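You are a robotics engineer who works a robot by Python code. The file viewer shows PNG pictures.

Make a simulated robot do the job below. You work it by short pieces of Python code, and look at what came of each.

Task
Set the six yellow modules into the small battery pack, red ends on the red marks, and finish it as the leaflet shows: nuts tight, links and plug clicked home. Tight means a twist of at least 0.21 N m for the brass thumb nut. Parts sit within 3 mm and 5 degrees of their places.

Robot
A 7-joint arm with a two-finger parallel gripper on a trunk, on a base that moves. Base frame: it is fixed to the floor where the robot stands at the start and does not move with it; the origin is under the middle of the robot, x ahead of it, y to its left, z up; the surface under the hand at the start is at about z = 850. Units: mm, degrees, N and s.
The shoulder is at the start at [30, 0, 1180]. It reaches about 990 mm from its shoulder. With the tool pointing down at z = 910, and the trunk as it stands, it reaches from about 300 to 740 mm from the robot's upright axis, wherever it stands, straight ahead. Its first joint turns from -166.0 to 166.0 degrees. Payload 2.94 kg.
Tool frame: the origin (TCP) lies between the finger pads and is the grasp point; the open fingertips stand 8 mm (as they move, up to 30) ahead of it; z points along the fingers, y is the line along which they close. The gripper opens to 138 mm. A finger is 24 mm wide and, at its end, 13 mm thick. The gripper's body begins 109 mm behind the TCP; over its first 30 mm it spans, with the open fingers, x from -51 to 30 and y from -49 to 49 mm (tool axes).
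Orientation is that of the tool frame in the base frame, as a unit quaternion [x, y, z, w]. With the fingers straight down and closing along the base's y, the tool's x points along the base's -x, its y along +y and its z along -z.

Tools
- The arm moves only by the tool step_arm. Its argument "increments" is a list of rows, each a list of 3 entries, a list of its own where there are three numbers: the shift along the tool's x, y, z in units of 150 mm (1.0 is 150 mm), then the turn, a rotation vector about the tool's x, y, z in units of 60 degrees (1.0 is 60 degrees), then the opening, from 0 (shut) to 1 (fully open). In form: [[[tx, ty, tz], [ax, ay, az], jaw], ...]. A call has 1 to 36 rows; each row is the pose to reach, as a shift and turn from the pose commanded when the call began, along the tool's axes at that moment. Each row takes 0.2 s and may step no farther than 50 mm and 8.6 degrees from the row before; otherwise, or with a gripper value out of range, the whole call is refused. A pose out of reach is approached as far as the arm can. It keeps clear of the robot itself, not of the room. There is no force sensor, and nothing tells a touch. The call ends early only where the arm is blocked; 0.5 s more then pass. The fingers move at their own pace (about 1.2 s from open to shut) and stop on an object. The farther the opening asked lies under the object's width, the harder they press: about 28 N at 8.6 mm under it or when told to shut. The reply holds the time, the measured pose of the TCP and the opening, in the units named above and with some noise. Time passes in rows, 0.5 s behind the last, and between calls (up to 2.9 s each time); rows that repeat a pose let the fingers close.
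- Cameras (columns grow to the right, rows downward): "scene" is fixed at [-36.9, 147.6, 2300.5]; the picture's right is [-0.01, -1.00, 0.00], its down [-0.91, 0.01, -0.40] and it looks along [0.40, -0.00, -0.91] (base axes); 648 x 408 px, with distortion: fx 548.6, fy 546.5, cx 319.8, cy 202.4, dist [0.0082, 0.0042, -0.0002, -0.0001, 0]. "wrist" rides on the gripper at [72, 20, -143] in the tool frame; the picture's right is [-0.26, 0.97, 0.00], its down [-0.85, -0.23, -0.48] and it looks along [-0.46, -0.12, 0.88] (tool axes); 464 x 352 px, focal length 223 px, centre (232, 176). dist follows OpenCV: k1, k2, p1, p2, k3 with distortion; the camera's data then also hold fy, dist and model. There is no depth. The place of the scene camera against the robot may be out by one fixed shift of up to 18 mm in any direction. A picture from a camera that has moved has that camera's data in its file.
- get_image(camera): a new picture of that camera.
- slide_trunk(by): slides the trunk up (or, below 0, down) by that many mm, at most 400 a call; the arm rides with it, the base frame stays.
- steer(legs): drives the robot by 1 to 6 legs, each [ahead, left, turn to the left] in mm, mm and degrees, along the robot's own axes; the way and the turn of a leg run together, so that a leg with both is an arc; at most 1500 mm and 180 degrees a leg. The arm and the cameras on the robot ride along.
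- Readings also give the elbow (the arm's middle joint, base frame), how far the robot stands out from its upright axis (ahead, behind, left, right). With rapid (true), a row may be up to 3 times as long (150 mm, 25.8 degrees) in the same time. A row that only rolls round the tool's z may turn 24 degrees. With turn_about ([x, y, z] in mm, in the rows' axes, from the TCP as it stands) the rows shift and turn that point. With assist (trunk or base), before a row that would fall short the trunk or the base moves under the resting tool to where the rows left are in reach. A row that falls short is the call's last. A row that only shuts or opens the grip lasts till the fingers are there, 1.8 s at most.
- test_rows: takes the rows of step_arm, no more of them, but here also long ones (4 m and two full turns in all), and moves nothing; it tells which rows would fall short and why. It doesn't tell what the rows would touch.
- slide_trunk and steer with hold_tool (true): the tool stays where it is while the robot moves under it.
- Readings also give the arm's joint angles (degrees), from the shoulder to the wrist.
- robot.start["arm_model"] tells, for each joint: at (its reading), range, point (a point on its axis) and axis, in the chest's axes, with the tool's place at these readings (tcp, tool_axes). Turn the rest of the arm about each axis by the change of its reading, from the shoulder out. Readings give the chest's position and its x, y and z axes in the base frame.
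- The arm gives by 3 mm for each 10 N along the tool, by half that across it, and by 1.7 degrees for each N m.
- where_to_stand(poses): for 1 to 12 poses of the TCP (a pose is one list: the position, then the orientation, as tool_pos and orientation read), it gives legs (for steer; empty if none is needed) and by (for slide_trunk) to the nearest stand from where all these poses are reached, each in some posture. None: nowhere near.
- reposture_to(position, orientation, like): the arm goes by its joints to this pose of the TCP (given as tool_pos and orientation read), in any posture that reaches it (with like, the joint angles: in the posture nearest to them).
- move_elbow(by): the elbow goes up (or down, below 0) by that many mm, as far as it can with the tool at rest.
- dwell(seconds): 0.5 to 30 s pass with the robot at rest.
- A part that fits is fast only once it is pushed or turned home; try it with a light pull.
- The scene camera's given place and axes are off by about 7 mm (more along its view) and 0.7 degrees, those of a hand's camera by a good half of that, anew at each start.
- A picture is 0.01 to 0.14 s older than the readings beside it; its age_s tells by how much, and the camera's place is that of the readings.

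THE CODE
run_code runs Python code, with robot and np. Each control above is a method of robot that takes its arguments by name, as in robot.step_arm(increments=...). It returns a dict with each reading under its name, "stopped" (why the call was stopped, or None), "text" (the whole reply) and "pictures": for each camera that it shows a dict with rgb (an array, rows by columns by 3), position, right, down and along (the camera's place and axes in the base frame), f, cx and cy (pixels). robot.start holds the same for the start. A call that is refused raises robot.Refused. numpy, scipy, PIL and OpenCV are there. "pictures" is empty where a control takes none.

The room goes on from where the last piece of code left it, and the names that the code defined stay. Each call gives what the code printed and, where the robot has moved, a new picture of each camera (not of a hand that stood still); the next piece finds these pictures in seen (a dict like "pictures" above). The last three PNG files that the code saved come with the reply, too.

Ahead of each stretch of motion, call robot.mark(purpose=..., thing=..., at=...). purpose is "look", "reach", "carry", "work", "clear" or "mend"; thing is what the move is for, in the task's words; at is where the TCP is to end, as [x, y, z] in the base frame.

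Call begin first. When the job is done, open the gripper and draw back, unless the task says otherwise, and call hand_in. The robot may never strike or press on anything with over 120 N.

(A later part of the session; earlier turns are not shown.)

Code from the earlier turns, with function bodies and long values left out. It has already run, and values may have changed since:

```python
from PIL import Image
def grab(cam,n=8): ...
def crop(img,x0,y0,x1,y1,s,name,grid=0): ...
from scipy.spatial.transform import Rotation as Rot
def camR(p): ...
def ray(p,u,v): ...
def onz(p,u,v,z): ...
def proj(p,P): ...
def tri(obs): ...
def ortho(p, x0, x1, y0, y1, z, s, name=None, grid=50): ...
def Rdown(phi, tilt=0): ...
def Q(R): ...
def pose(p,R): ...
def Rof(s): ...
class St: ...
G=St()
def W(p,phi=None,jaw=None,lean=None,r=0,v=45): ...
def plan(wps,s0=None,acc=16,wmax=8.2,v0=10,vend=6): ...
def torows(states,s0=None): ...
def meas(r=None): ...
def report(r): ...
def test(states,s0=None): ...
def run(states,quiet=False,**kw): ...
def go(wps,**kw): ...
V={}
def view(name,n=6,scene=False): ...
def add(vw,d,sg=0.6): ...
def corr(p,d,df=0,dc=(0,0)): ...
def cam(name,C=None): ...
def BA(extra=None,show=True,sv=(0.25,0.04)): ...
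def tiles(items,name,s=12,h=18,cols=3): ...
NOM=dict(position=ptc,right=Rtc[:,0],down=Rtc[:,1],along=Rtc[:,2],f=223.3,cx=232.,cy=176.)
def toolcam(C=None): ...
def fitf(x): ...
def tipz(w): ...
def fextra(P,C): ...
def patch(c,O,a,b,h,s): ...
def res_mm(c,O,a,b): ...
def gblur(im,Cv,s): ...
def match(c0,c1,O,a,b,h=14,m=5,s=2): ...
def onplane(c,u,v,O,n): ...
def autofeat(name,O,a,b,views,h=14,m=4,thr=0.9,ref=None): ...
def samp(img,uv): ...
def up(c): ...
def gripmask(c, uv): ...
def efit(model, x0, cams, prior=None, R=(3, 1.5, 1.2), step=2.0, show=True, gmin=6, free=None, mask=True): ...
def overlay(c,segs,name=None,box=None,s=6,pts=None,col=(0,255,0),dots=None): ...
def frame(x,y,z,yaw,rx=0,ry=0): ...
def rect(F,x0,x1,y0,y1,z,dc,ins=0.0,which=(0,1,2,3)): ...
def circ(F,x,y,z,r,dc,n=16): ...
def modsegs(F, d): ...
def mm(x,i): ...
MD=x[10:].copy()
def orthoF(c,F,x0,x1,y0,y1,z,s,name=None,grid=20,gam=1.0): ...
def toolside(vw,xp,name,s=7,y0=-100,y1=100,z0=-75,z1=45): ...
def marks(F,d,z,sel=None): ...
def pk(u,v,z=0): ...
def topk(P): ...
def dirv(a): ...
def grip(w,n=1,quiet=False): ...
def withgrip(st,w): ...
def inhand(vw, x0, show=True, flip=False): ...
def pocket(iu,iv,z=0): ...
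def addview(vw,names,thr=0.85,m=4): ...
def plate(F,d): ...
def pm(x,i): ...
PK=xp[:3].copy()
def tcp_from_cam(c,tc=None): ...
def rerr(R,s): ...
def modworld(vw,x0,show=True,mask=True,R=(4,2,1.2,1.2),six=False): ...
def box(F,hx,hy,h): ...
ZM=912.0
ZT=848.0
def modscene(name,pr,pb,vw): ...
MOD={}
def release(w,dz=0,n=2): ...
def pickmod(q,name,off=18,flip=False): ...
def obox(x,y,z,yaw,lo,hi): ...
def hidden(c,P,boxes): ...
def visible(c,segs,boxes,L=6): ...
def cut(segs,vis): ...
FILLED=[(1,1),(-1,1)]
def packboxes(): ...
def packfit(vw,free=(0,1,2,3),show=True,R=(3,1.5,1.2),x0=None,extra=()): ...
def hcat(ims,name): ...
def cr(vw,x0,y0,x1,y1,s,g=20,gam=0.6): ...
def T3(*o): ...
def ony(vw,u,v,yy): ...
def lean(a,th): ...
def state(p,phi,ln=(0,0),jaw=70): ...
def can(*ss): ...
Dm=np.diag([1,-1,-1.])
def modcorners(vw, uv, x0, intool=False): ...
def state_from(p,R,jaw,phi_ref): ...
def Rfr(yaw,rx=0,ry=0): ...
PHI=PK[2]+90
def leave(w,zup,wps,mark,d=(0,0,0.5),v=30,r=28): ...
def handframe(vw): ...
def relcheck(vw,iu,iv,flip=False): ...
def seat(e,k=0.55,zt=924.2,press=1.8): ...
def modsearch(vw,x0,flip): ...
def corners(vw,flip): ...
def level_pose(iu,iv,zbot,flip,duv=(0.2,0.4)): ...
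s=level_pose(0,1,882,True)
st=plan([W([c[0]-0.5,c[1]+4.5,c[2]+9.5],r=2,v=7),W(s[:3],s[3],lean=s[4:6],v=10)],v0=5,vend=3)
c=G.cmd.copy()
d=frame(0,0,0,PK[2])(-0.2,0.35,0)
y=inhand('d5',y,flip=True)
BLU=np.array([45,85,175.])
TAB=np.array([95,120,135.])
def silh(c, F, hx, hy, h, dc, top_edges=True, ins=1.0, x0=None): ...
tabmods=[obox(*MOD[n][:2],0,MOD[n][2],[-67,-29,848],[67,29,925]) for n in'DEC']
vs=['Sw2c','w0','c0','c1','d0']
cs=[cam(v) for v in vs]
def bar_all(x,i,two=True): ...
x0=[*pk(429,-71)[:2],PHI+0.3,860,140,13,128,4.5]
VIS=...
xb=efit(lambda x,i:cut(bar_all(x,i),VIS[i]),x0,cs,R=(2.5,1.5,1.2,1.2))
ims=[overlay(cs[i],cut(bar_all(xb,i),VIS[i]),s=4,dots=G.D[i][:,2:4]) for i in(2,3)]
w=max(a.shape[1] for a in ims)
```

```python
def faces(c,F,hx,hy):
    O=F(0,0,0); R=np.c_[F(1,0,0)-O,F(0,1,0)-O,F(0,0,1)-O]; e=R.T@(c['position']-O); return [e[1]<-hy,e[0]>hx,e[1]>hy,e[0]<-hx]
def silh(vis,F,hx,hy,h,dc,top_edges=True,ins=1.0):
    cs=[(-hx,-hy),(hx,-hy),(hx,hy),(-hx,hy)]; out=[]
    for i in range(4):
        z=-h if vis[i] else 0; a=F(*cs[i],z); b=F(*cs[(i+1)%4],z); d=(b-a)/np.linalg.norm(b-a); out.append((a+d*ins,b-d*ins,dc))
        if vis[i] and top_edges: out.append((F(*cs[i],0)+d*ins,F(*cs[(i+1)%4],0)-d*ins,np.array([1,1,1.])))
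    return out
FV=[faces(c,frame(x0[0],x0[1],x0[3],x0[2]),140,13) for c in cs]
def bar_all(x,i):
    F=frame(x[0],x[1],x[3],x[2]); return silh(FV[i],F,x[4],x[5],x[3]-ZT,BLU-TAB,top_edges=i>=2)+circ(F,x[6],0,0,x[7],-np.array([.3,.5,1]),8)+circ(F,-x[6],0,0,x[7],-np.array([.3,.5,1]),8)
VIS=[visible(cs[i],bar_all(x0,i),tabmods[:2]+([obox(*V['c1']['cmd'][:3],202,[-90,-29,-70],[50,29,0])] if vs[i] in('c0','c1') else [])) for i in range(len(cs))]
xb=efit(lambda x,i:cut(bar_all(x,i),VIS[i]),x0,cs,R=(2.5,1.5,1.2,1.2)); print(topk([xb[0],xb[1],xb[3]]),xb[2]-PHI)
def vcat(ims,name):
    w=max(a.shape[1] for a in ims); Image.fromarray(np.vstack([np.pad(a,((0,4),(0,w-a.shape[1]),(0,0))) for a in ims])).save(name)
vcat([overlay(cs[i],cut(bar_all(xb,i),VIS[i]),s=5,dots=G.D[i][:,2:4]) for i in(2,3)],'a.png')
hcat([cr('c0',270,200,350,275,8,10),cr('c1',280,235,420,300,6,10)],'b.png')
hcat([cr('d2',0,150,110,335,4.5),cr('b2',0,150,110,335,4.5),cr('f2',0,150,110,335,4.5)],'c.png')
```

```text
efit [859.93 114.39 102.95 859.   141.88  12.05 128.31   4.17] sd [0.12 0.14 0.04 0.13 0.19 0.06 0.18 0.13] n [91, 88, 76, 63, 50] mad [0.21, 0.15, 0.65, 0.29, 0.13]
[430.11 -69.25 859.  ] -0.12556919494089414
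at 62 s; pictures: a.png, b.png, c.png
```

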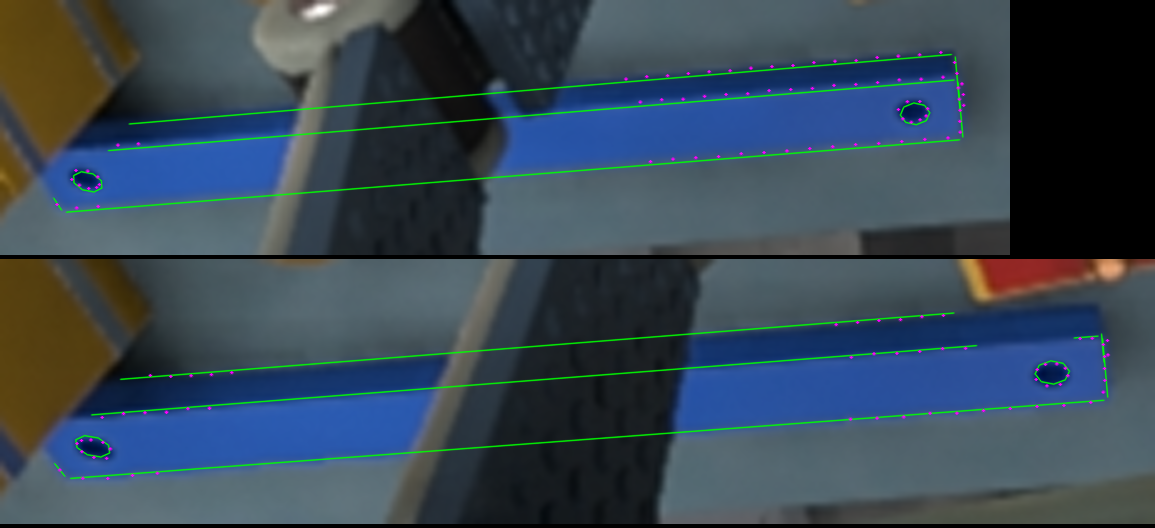

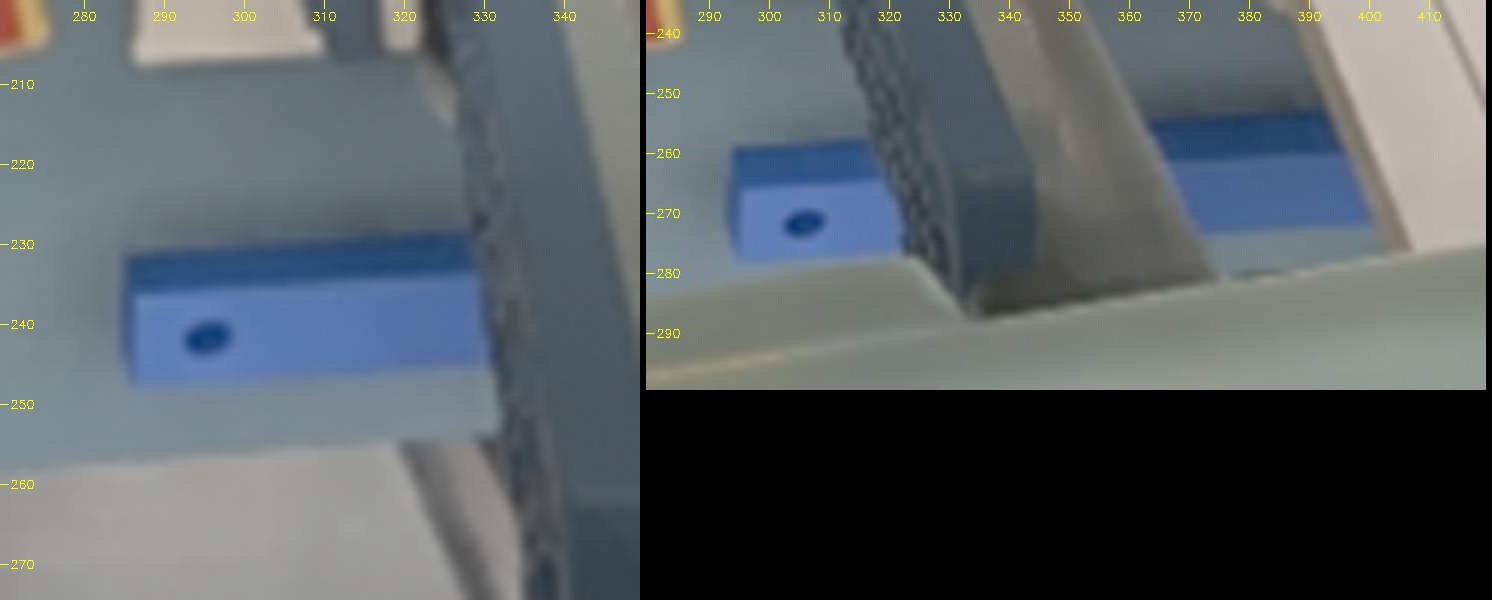

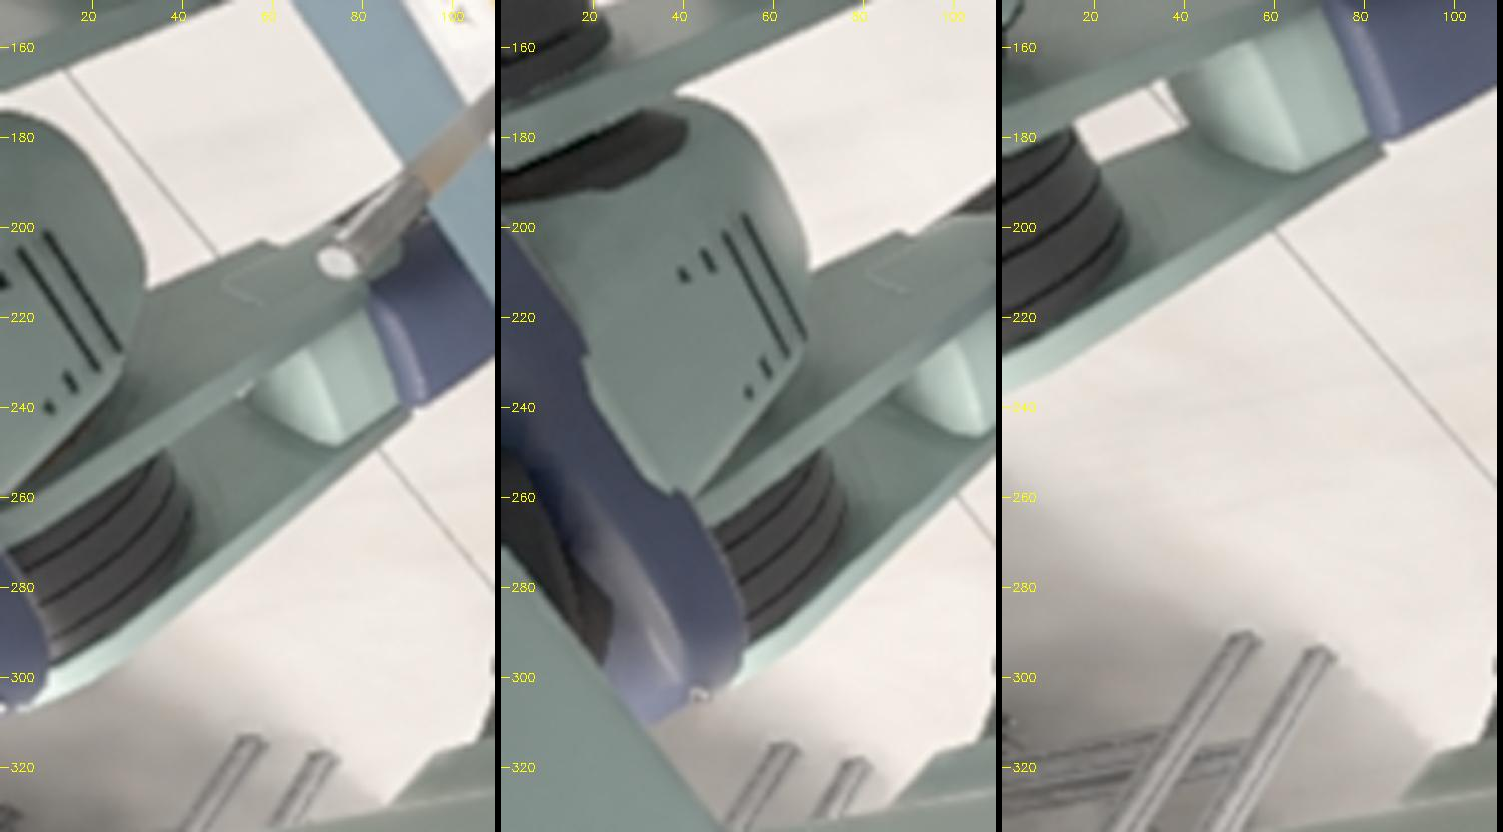

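```python
print('navy spot',T3(('b2',43.5,303.5),('d2',3,306.5),('a1',1.5,287)))
print('navy front',T3(('b2',53.5,288),('d2',10.5,296),('a1',9.5,278)))
for yy in(0,50,100,130): print(yy,'chest edge',[ony('b2',*uv,yy) for uv in[(0,272),(25,303),(50,334)]],'navy',ony('b2',19,227,yy))
for z in(1100,1250,1300): print(z,[onz(cam('Sw2c'),*uv,z) for uv in[(303,381),(426,381)]])
for z in(1500,1700,1900): print(z,[onz(cam('Sw2c'),*uv,z) for uv in[(237,406),(380,383)]])
c=cam('c1'); c0_=cam('c0')
print('bar2',[topk(onz(c,*uv,859)) for uv in[(294,265),(295,278.3),(305.7,271.8),(395.5,259.7),(400,272)]],[topk(onz(c0_,*uv,859)) for uv in[(286.2,236.3),(295.5,241.8),(328.5,233.5)]])
print('bar1 hole in same views',topk(onz(c,242,267.7,859)),topk(onz(c0_,240,237.7,859)))
print('leaflet base corner',topk(onz(c0_,286.3,207.7,850)),topk(onz(c0_,297.5,51.5,852)),'rib',topk(onz(c,368,222,850)))
print('table legs',topk(T3(('f2',54,290),('b2',63,315))[0]),topk(T3(('f2',70.5,293.5),('b2',78.5,318.5))[0]))
print(G.last['text'])
```

```text
navy spot (array([   1.08, -135.36,  871.21]), [0.5, 2.0, 1.6])
navy front (array([  14.89, -119.81,  859.61]), [4.7, 2.6, 2.2])
0 chest edge [array([ 39.42,   0.  , 916.1 ]), array([104.36,   0.  , 957.36]), array([154.01,   0.  , 988.91])] navy [ -7.45   0.   831.73]
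50 chest edge [array([104.45,  50.  , 957.64]), array([155.05,  50.  , 989.79]), array([ 193.75,   50.  , 1014.38])] navy [ 67.91  50.   891.88]
100 chest edge [array([169.47, 100.  , 999.17]), array([ 205.74,  100.  , 1022.22]), array([ 233.48,  100.  , 1039.84])] navy [143.28 100.   952.03]
130 chest edge [array([ 208.48,  130.  , 1024.09]), array([ 236.16,  130.  , 1041.67]), array([ 257.32,  130.  , 1055.12])] navy [188.5  130.   988.12]
1100 [array([  90.69,  162.53, 1100.  ]), array([  87.67,  -91.6 , 1100.  ])]
1250 [array([  74.46,  160.83, 1250.  ]), array([  71.82,  -61.09, 1250.  ])]
1300 [array([  69.05,  160.27, 1300.  ]), array([  66.54,  -50.92, 1300.  ])]
1500 [array([  16.53,  246.22, 1500.  ]), array([  43.53,   52.96, 1500.  ])]
1700 [array([   2.78,  221.43, 1700.  ]), array([  22.88,   77.52, 1700.  ])]
1900 [array([ -10.97,  196.65, 1900.  ]), array([   2.24,  102.07, 1900.  ])]
bar2 [array([433.87, 125.35, 859.  ]), array([460.  , 127.34, 859.  ]), array([448.63, 140.87, 859.  ]), array([438.71, 252.41, 859.  ]), array([463.23, 263.91, 859.  ])] [array([434.09, 126.93, 859.  ]), array([446.89, 141.04, 859.  ]), array([435.54, 189.1 , 859.  ])]
bar1 hole in same views [431.31  59.03 859.  ] [429.15  58.39 859.  ]
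leaflet base corner [388.11 128.59 850.  ] [193.63 137.32 852.  ] rib [380.62 212.88 850.  ]
table legs [-1911.36 -1322.21     7.7 ] [-1861.48 -1441.66   -19.8 ]
t: 61.9
tool_pos: [408.1, 156.2, 932.3]
orientation: [0.619, 0.782, 0.049, -0.06]
grip_width: 54.0
joint angles: [-17.5, 27.2, -0.8, 121.9, 17.7, 31.5, 78.3]
elbow: [214.5, 57.6, 1484.6]
joints allow a turn about the tool's z of: [130.0, -320.0]
trunk travel left (down, up): [-400.0, 54.0]
robot x, y, heading: [2.9, 0.6, -0.1]
stands out: [467.0, 283.0, 283.0, 283.0]
chest position: [0.1, 0.4, 1178.0]
chest axes: [[1.0, 0.0, -0.0002], [0.0, 1.0, 0.0], [0.0002, 0.0, 1.0]]
at 62 s; pictures: none, as the robot has not moved
```

```python
vcat([cr('Sb0',225,350,450,408,6,20,0.8),cr('Sf0',225,350,450,408,6,20,0.8),cr('Sw1',225,350,450,408,6,20,0.8)],'a.png')
hcat([cr('Sb0',460,220,648,360,4.5,20,0.7),cr('Sb0',90,360,220,408,4.5,20,0.7)],'b.png')
crop(255*(V['f0']['rgb']/255).clip(0,1)**0.6,0,100,200,352,5,'c.png',20)
```

```text
at 62 s; pictures: a.png, b.png, c.png
```

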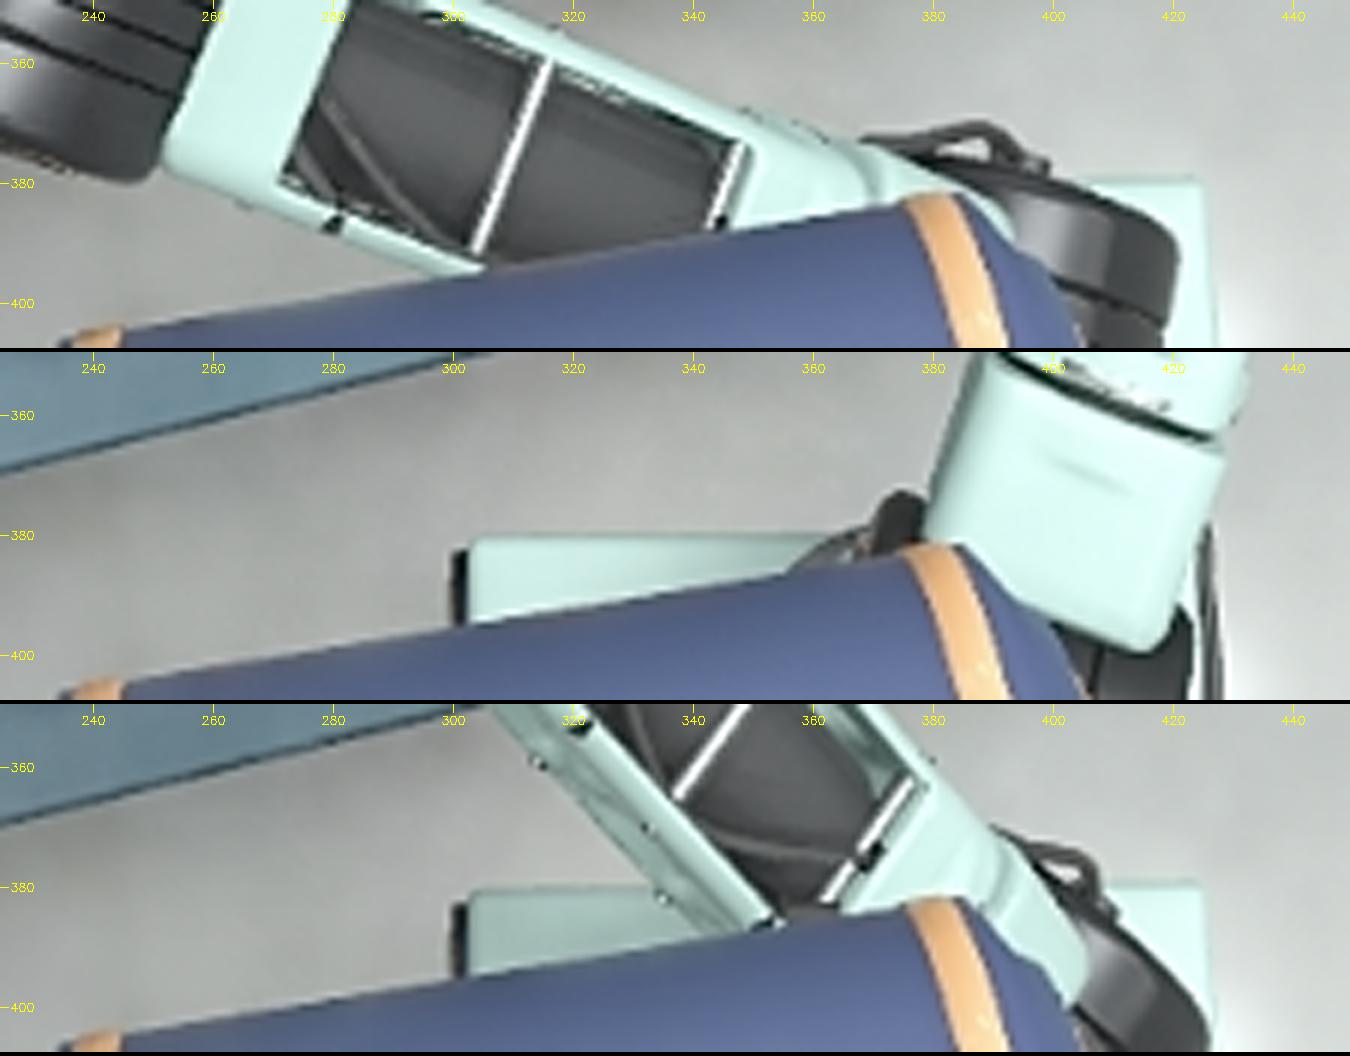

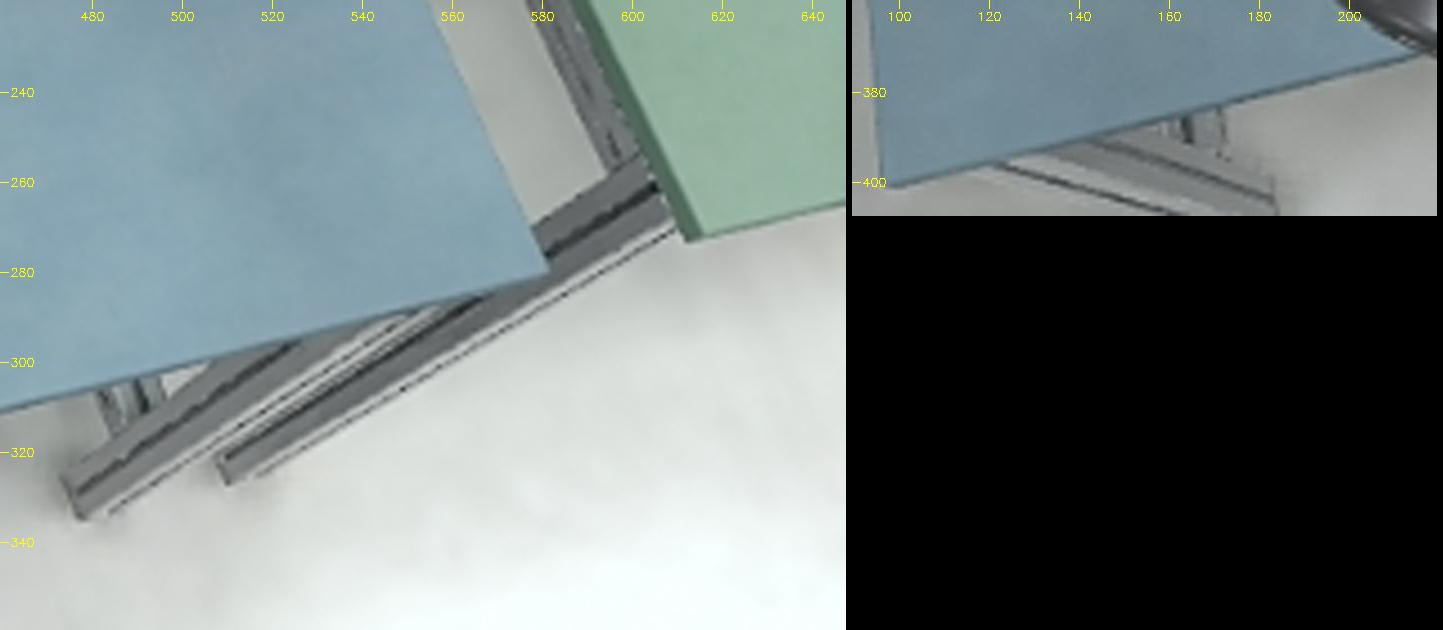

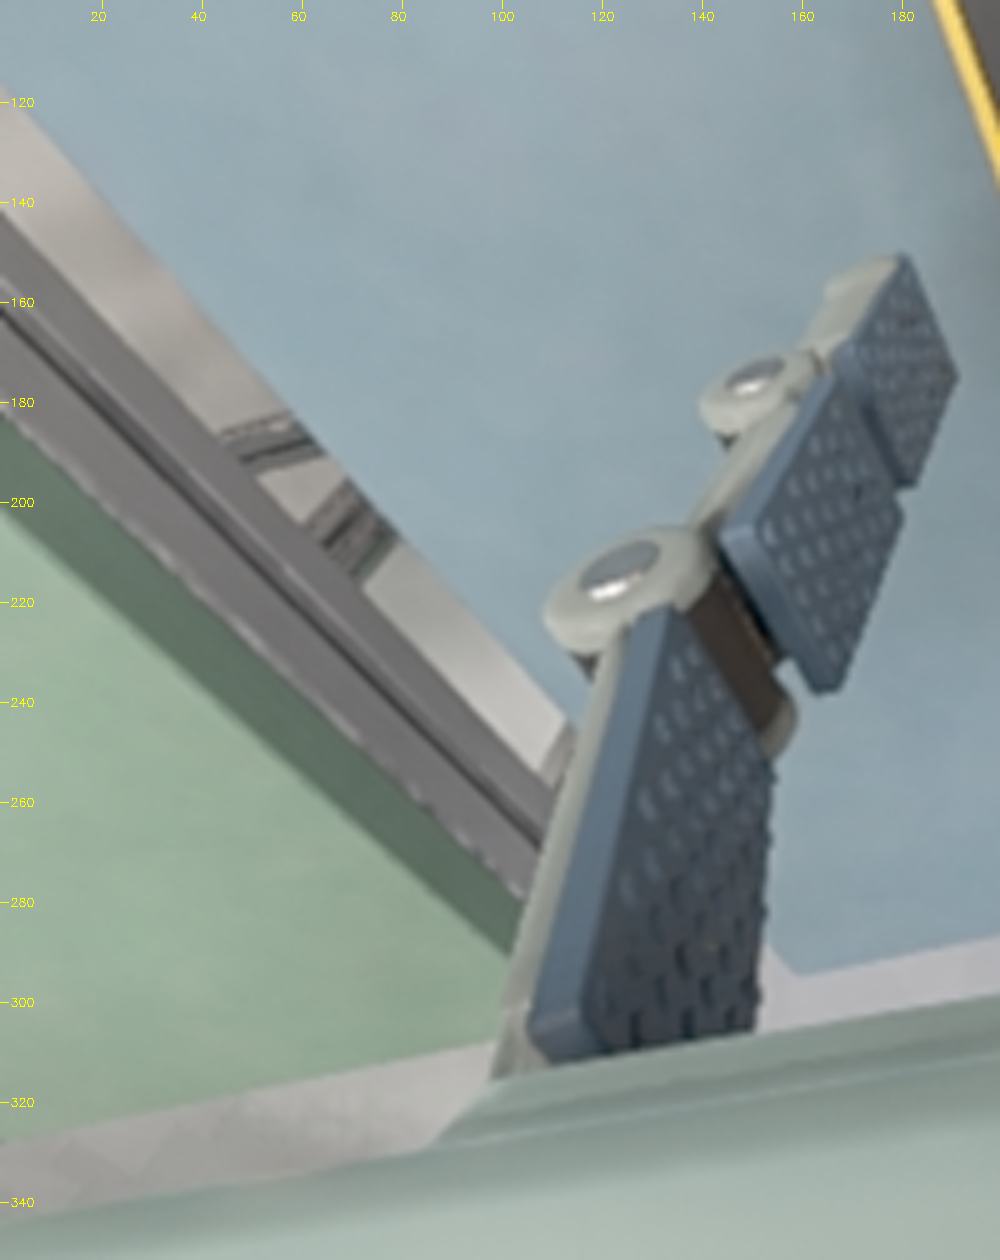

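```python
print('legs',topk(onz(cam('Sb0'),477,330,0)),topk(onz(cam('Sb0'),509,324,0)),topk(onz(cam('Sb0'),182,402,0)))
G.base=np.array([0.2,0.3,0.0])
def xform(s,A,B):
    # state s fixed to a robot standing at A -> the same with the robot at B
    s=np.array(s,float); Rz=Rfr(B[2]-A[2]); p=Rz@(s[:3]-[A[0],A[1],0])+[B[0],B[1],0]; l=Rz@[s[4],s[5],0]
    return np.r_[p,s[3]+B[2]-A[2],l[:2],s[6]]
def canat(stand,*ss): return can(*[xform(s,stand,G.base) for s in ss])
def leanR(a,th,b=None,roll=0):
    return th,a
def ststate(p,phi,a,th,b=0,roll=0,jaw=40):
    R=Rot.from_rotvec(np.radians([*lean(b,roll),0])).as_matrix()@Rot.from_rotvec(np.radians([*lean(a,th),0])).as_matrix()@Rdown(phi)
    return state_from(np.array(p,float),R,jaw,phi)
S2=np.r_[pk(-298,30)[:2],PK[2]]; print(S2)
up0=xform(state([450,100,1040],PHI),G.base,S2)
print('E',canat(S2,up0,state(pk(366,-235,1005),PHI),state(pk(366,-235,919),PHI),state(pk(340,-225,1042),PHI),state(pk(0,-72,1042),PHI),state(pk(0,-72,928),PHI)))
for ro in(0,2,4):
    print('bar1',ro,canat(S2,up0,state(pk(400,-69,950),PHI,lean(193,ro)),state(pk(430,-69,900),PHI,lean(193,ro)),state(pk(430,-69,878),PHI,lean(193,ro)),state(pk(380,-69,1000),PHI,lean(193,ro)),state(pk(0,-76,1010),PHI+90,lean(283,ro)),state(pk(0,-76,950),PHI+90,lean(283,ro))))
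for ro in(0,2,4,6):
    print('bar2',ro,canat(S2,up0,state(pk(380,40,950),PHI,lean(283,20)),ststate(pk(446,100,900),PHI,283,30,193,ro),ststate(pk(449,200,878),PHI,283,30,193,ro)))
print('nut2',canat(S2,up0,state(pk(130,507,940),PHI+60),state(pk(130,507,878),PHI+60)))
```

```text
legs [-163.57 -609.85    0.  ] [-171.65 -748.77    0.  ] [-153.19  612.77    0.  ]
[128.24  46.28  13.08]
E every row is in reach
bar1 0 every row is in reach
bar1 2 every row is in reach
bar1 4 every row is in reach
bar2 0 would fall short: row 3, 4 (row 3: the arm is stretched; short by 8.0 mm and 1.0 degrees; no clear posture reaches the last pose from here; it does with the base 100.0 mm ahead and 0.0 to the left; it does with the tool turned by [0.0, -13.0, -8.0] degrees about the base axes; with assist the robot looks for a place from which the rows are in reach)
bar2 2 every row is in reach
bar2 4 every row is in reach
bar2 6 every row is in reach
nut2 every row is in reach
at 62 s; pictures: scene, wrist
```

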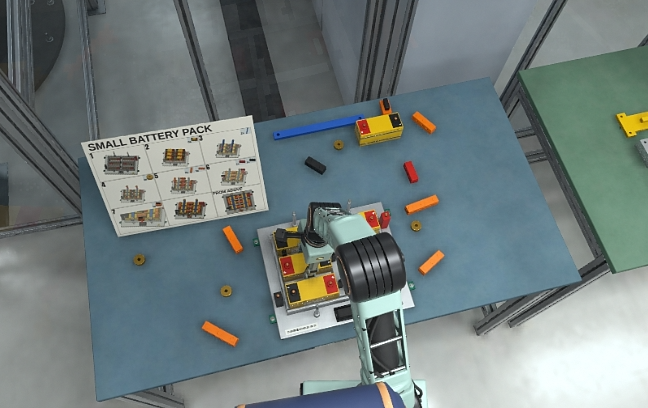

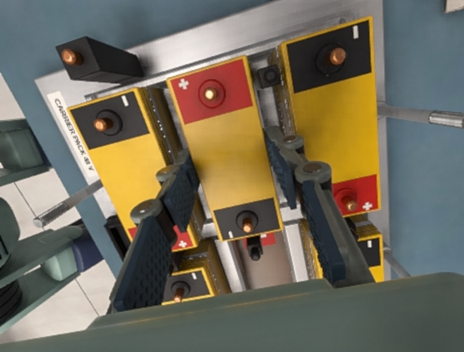

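```python
aE=MOD['E'][2]+180
gE=np.array([*MOD['E'][:2],919.5])+4*dirv(aE)
pre=xform(state(gE+[-12,0,78],aE,jaw=74),S2,G.base); print(pre)
st=leave(60,1008,[W(pre[:3],pre[3],74,(0,0))],('yellow module','reach','yellow module',gE),d=(0,-0.5,1.3))
run(st); view('e_pre',3,True); r0=G.last
r=robot.steer(legs=[[132.7,31.2,13.08]]); print(r['text']); G.last=r
view('e0',4,True)
```

```text
[ 652.56 -256.59  997.5    90.38    0.      0.     74.  ]
15 rows: every row is in reach
t 66.1 cmd [ 652.56 -256.59  997.5    90.38    0.      0.     74.  ] | err [-1.56 -0.01 -1.2 ] rot [ 0.    0.   -0.22] grip 73.1 J [16.6, 59.9, -14.9, 47.0, 13.4, 74.4, 61.9] chest [-0.5, 0.5, 1179.1] 
t: 71.8
tool_pos: [806.0, -79.6, 997.5]
orientation: [0.63, 0.776, 0.0, 0.0]
grip_width: 73.1
joint angles: [16.5, 59.8, -14.9, 47.2, 13.4, 74.2, 61.9]
elbow: [471.0, 8.9, 1332.0]
trunk travel left (down, up): [-400.0, 54.0]
robot x, y, heading: [118.7, 39.8, 11.4]
stands out: [711.0, 283.0, 283.0, 307.0]
chest position: [115.7, 40.8, 1179.4]
chest axes: [[0.9794, 0.2018, 0.0], [-0.2018, 0.9794, 0.0], [0.0, 0.0, 1.0]]
stopped in leg 1: the robot was blocked (the scanner: something stands in the base's way); the commanded pose is now the measured one
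at 72 s; pictures: scene, wrist
```

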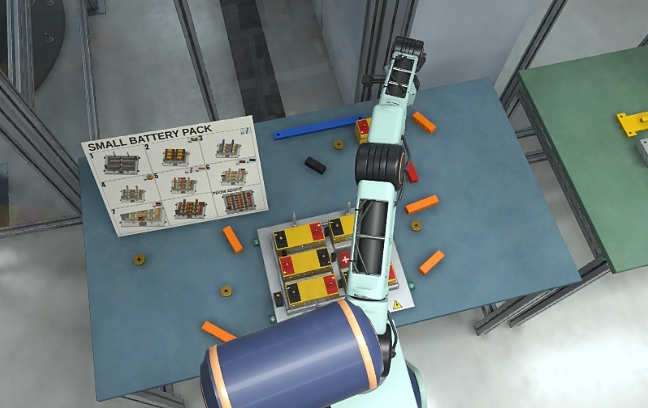

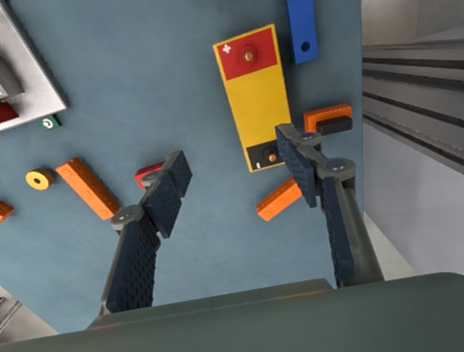

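```python
def basepose(r):
    ax=np.array(r['chest axes']); return np.r_[r['chest position'][:2],np.degrees(np.arctan2(ax[0][1],ax[0][0]))]
b1=basepose(G.last); print(b1,topk([b1[0],b1[1],0]))
def measured_state(vw,jaw):
    p=V[vw]; a,Ra=tcp_from_cam(p,NOM); s1=state_from(a,Ra,jaw,G.cmd[3]); s2=state_from(p['tp'],p['tR'],jaw,G.cmd[3]); return s1,s2
s1,s2=measured_state('e0',74); p1,p2=measured_state('e_pre',74)
s3=xform((p1+p2)/2,G.base,b1); s4=xform(G.cmd,G.base,b1)
print(s1,s2,s3,s4,sep='\n')
G.cmd=(s1+s2+s3)/3; G.base=b1; V['e0']['cmd']=G.cmd.copy(); print(G.cmd)
q=modworld('e0',[*MOD['E'][:2],ZM,aE+180]); print(MOD['E'])
print(np.abs(V['Se0']['rgb']-V['Se_pre']['rgb'])[60:240,60:330].max())
crop(V['Se0']['rgb'],180,180,460,408,4,'a.png',20)
```

```text
[115.7   40.8   11.64] [-311.46   27.5     0.  ]
[805.75 -81.42 995.12 102.02  -0.09  -0.05  74.  ]
[806.   -79.6  997.5  101.86   0.     0.    74.  ]
[805.35 -79.15 996.29 101.87   0.    -0.03  74.  ]
[806.48 -79.16 997.5  102.02   0.     0.    74.  ]
[805.7  -80.06 996.3  101.91  -0.03  -0.02  74.  ]
efit [835.56 -62.17 910.39 283.52   0.     0.  ] sd [0.06 0.04 0.18 0.06] n [119] mad [0.07]
[834.74 -60.2  -76.54]
51.58333333333334
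at 72 s; pictures: a.png
```

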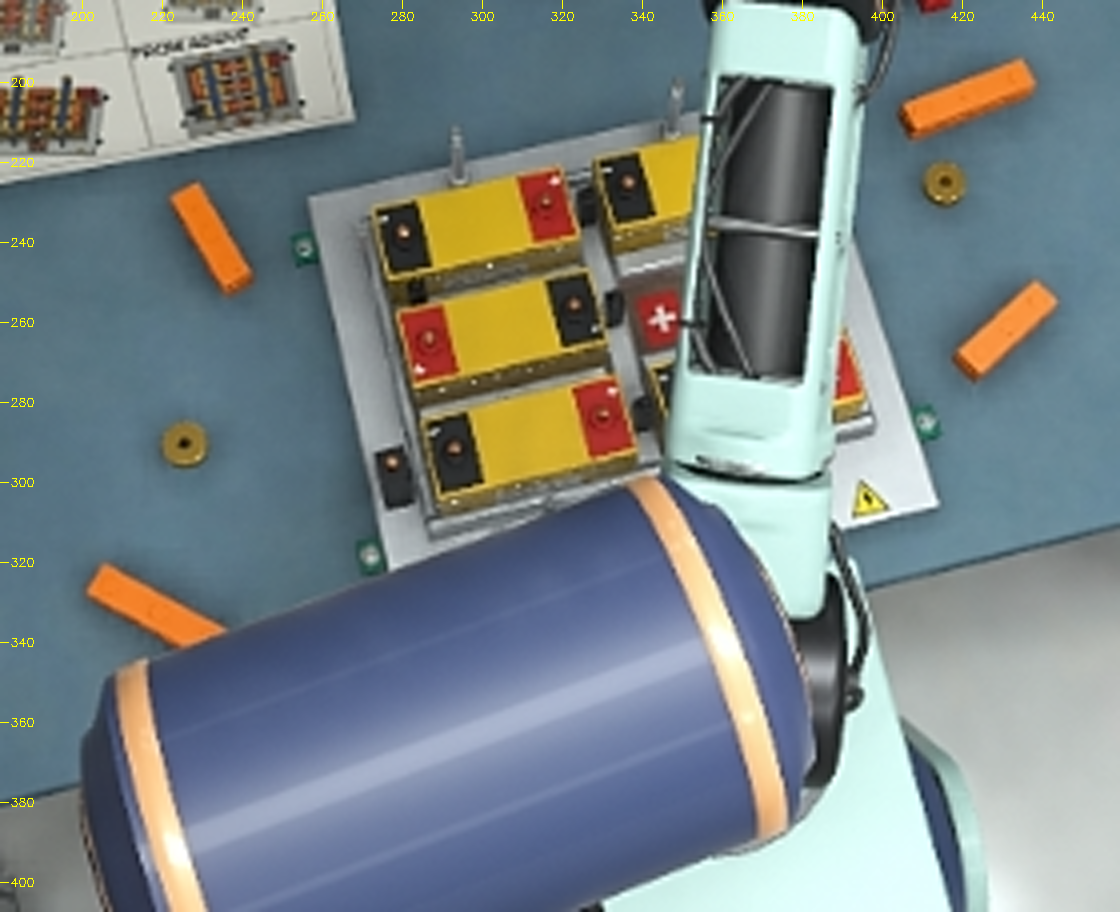

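```python
g=np.array([835.3,-60.9,919.5])+3*dirv(103.5)
st=plan([W(g+[0,0,42],103.5,r=22,v=30),W(g,v=20)]); t=test(st); assert 'every row' in t['text']
run(withgrip(st,40))
view('e1',3); y=inhand('e1',[-3,0,-7,0,0,0],flip=True)
T=pk(0.2,-75.7)-Rdown(PHI)@Dm@y[:3]
robot.mark(purpose='carry',thing='yellow module',at=[T[0],T[1],930])
c=G.cmd[:3]; zm=885.5+64-y[2]
st=plan([W([c[0]-3,c[1],975],PHI-y[3],lean=(0,0),r=20),W([c[0]-90,c[1]+15,1040],r=50),W([T[0],T[1],1040],r=22),W([T[0],T[1],zm+18],v=26,r=5),W([T[0],T[1],zm],v=8)],vend=3); r=test(st); print(st)
assert 'every row' in r['text']
run(st); view('e2',4); y=inhand('e2',y,flip=True); e=relcheck('e2',0,-1,True)
```

```text
5 rows: every row is in reach
t 74.5 cmd [834.6  -57.98 919.5  103.5   -0.03  -0.02  40.  ] | err [-1.    0.28  0.3 ] rot [ 0.12 -0.05  0.15] grip 54.0 J [16.1, 72.0, -13.9, 35.4, 13.8, 73.6, 63.6] chest [115.9, 41.0, 1179.4] 
efit [-3.06 -0.09 -6.46 -0.35  0.04  0.58] sd [0.03 0.03 0.1  0.04 0.24 0.09] n [183] mad [0.08]
16 rows: every row is in reach
[[ 833.64  -57.98  937.17  103.48   -0.02   -0.02   40.  ]
 [ 829.32  -57.53  970.01  103.44   -0.     -0.     40.  ]
 [ 798.2   -52.22  999.95  103.43    0.      0.     40.  ]
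 [ 761.7   -45.88 1024.44  103.43    0.      0.     40.  ]
 [ 720.21  -38.37 1038.02  103.43    0.      0.     40.  ]
 [ 676.6   -30.24 1040.    103.43    0.      0.     40.  ]
 [ 632.89  -22.04 1040.    103.43    0.      0.     40.  ]
 [ 589.17  -13.85 1040.    103.43    0.      0.     40.  ]
 [ 545.46   -5.66 1040.    103.43    0.      0.     40.  ]
 [ 501.75    2.54 1040.    103.43    0.      0.     40.  ]
 [ 458.74   10.6  1039.7   103.43    0.      0.     40.  ]
 [ 441.85   13.77 1016.77  103.43    0.      0.     40.  ]
 [ 441.85   13.77  991.08  103.43    0.      0.     40.  ]
 [ 441.85   13.77  971.5   103.43    0.      0.     40.  ]
 [ 441.85   13.77  963.09  103.43    0.      0.     40.  ]
 [ 441.85   13.77  955.96  103.43    0.      0.     40.  ]]
t 78.1 cmd [441.85  13.77 955.96 103.43   0.     0.    40.  ] | err [-0.15 -0.17  0.64] rot [0.07 0.09 0.06] grip 54.0 J [1.8, 12.4, -17.0, 140.9, 7.8, 27.5, 62.7] chest [115.5, 39.7, 1179.2] 
efit [-3.05 -0.1  -6.48 -0.35  0.06  0.55] sd [0.03 0.03 0.1  0.04 0.25 0.09] n [183] mad [0.08]
efit [355.18 384.44  13.03   0.12] sd [0. 0. 0. 0.] n [0] mad [None]
pack shift [ -0.43 308.03   0.12] bottom off [  -0.27 -306.37  885.74] top off [  -0.14 -307.17  949.74] yaw off 0.26
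at 78 s; pictures: scene, wrist, a.png
```

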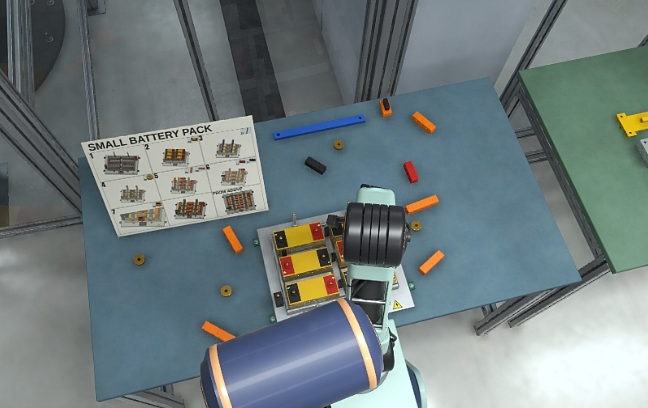

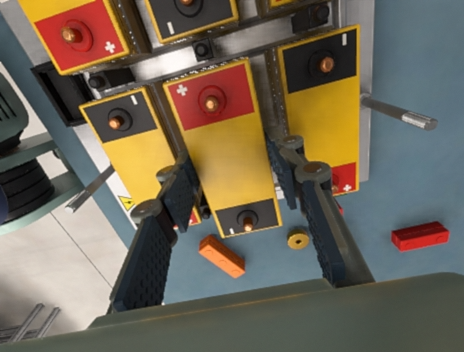

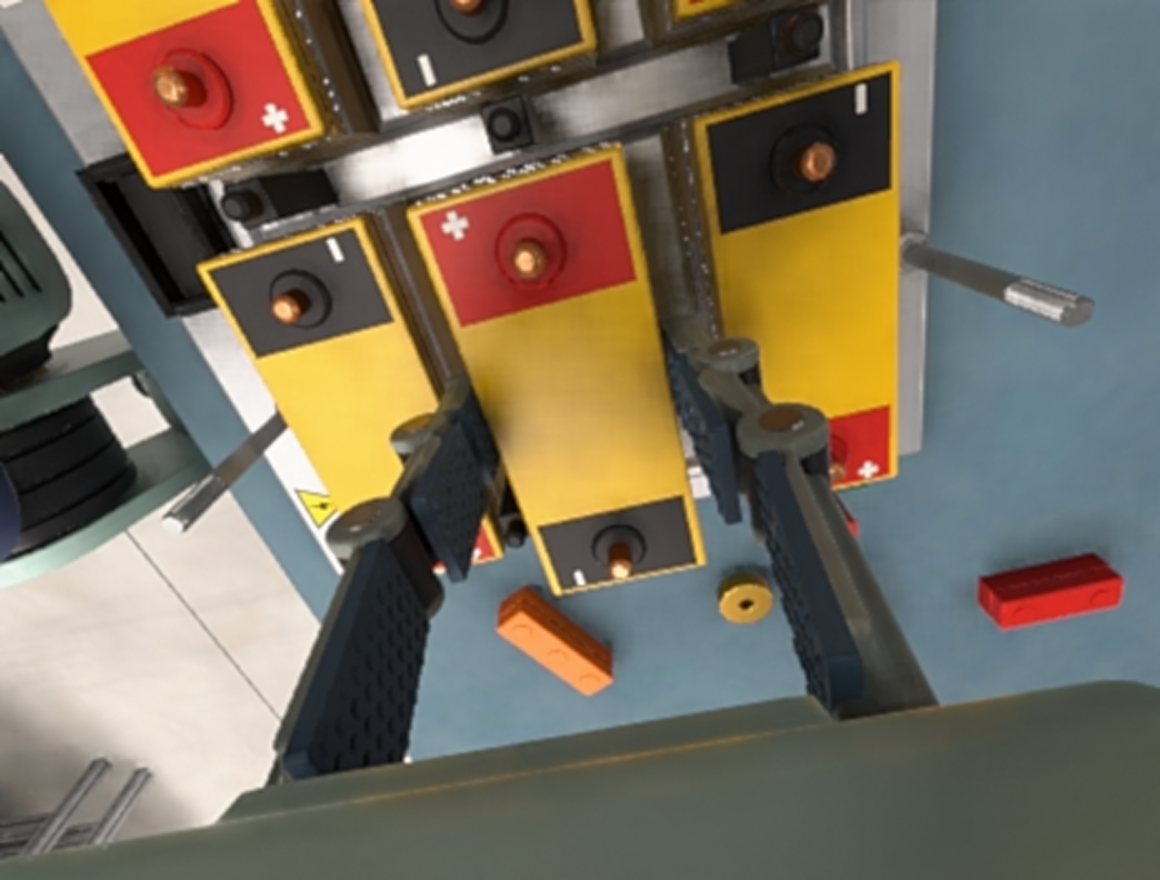

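```python
a,Rh=handframe('e2'); O=a+Rh@y[:3]; Rm=Rh@Rfr(y[3]+180,y[4],y[5])
print('held top',topk(O),'bottom',topk(O+Rm@[0,0,-64]),np.degrees(np.arctan2(Rm[1,0],Rm[0,0]))+180-PHI)
for k,fl in[((1,-1),0),((-1,-1),0),((-1,1),0),((0,1),1)]:
    c=cam('e2'); qq=efit(lambda z,i:modsegs(frame(*z),MD),[*pocket(*k)[:2],924.2,PHI+180*fl],[c],R=(2,1.2,1.2),free=(0,1),show=False); print(k,topk(qq[:3]),len(G.D[0]))
F=frame(*PK[:2],0,PK[2])
hcat([orthoF(cam('e2'),F,-95,95,-30,30,z,6,None,10,0.6) for z in(885,926,935)],'a.png')
```

```text
held top [ -0.93 -75.14 949.86] bottom [ -1.06 -74.34 885.87] 0.20540128609749786
(1, -1) [ 73.6  -74.85 924.2 ] 115
(-1, -1) [-75.53 -74.73 924.2 ] 90
(-1, 1) [811.28  76.21 924.2 ] 0
(0, 1) [ -1.02  76.49 924.2 ] 58
at 78 s; pictures: a.png
```

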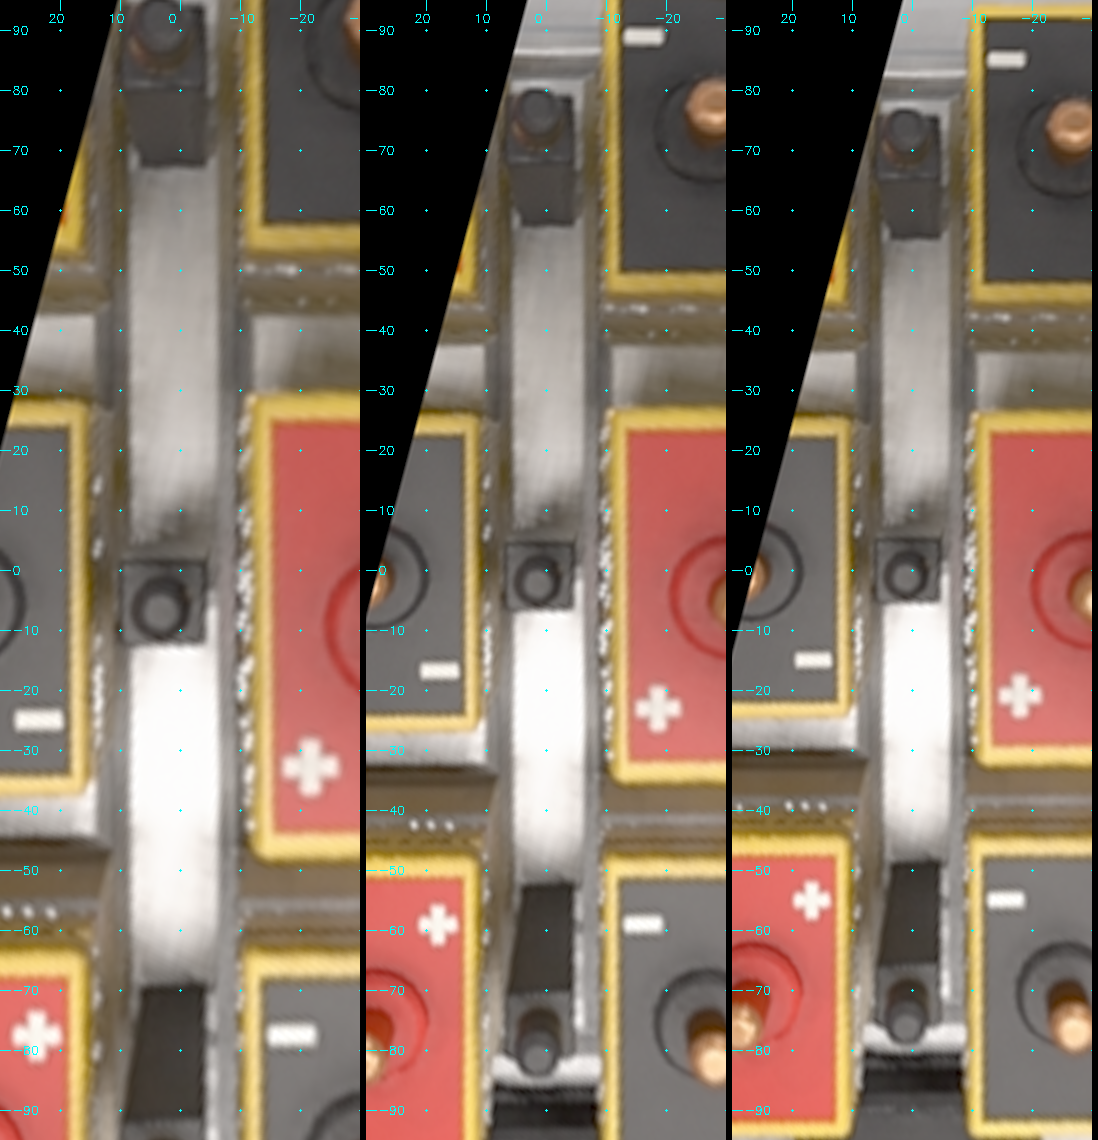

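```python
c=G.cmd.copy()
r=go([W([c[0],c[1],c[2]-8],c[3]-0.15,r=1,v=4.5),W([c[0],c[1],c[2]-27.2],v=9)],v0=3,vend=4)
view('e3',4); y=inhand('e3',y,flip=True)
a,Rh=handframe('e3'); O=a+Rh@y[:3]; print('held top',topk(O))
```

```text
t 79.2 cmd [441.85  13.77 928.76 103.28   0.     0.    40.  ] | err [-1.15 -1.17  3.44] rot [0.16 0.02 0.21] grip 54.0 J [4.4, 17.0, -14.7, 141.3, 11.8, 22.7, 58.9] chest [115.2, 40.0, 1179.3] 
efit [-2.94 -0.09 -6.43 -0.38  0.1   0.32] sd [0.03 0.03 0.1  0.04 0.24 0.09] n [182] mad [0.08]
held top [  0.22 -76.34 924.55]
at 79 s; pictures: scene, wrist, a.png
```

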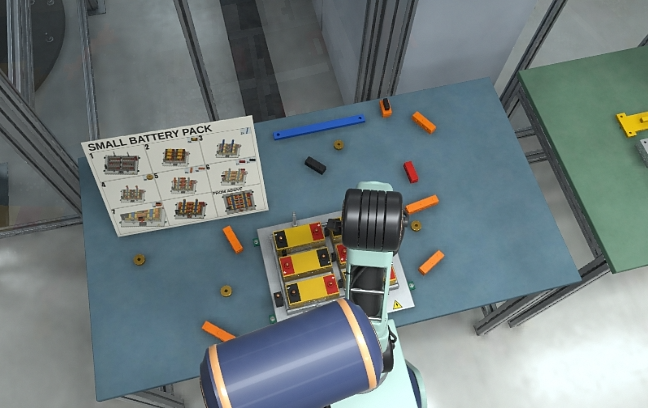

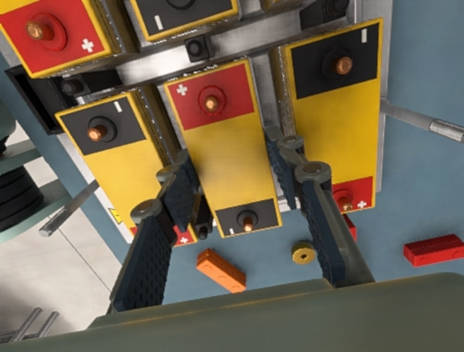

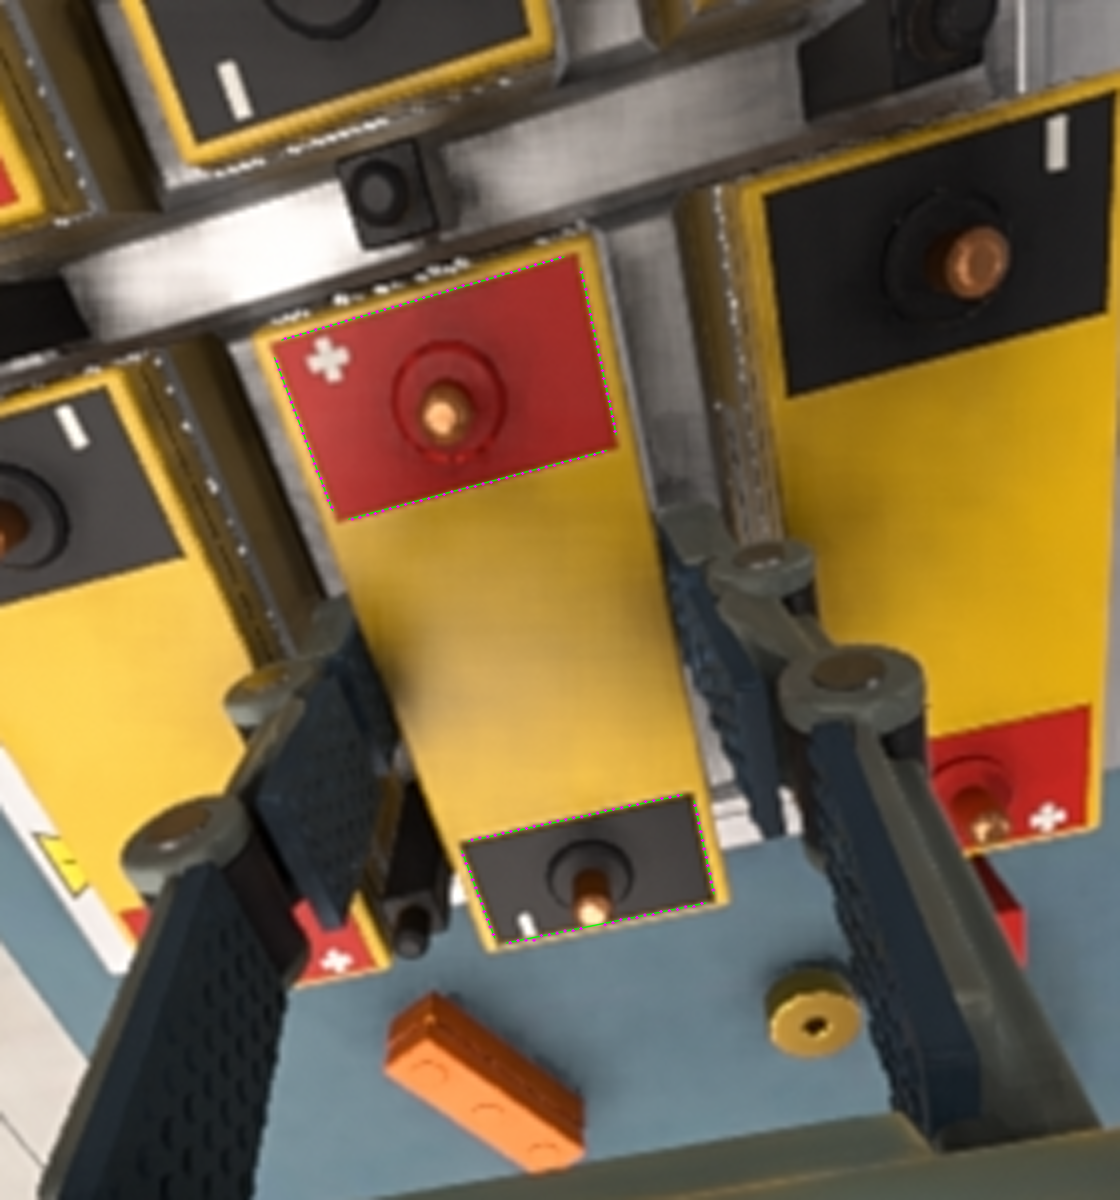

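```python
FILLED.append((0,-1))
def cyl(c,P,r,z0,z1,dc=None):
    d=c['position'][:2]-P[:2]; n=np.array([-d[1],d[0],0])/np.linalg.norm(d); P=np.array([P[0],P[1],0.])
    return [(P+n*r+[0,0,z0],P+n*r+[0,0,z1],dc),(P-n*r+[0,0,z1],P-n*r+[0,0,z0],dc)]
ims=[]
for vw,(u,v),off in[('e2',(128,-76),(-0.8,0.9)),('e2',(-128,-76),(-0.8,0.9)),('d2',(128,76),(-0.7,0.07)),('d2',(-128,76),(-0.7,0.07)),('d0',(128,-76),(0,0)),('d3',(128,76),(-1.35,0.85))]:
    c=cam(vw); P=pk(u+off[0],v+off[1]); F=frame(P[0],P[1],0,0)
    sg=cyl(c,P,4,872,958)+circ(F,0,0,958,4,None)+circ(F,0,0,935,4,None)+circ(F,0,0,872,7,None)
    ims.append(overlay(c,sg,s=7))
vcat(ims[0:1]+ims[2:3]+ims[5:6],'a.png'); hcat([ims[1],ims[3]],'b.png'); vcat([ims[4]],'c.png')
```

```text
at 79 s; pictures: a.png, b.png, c.png
```

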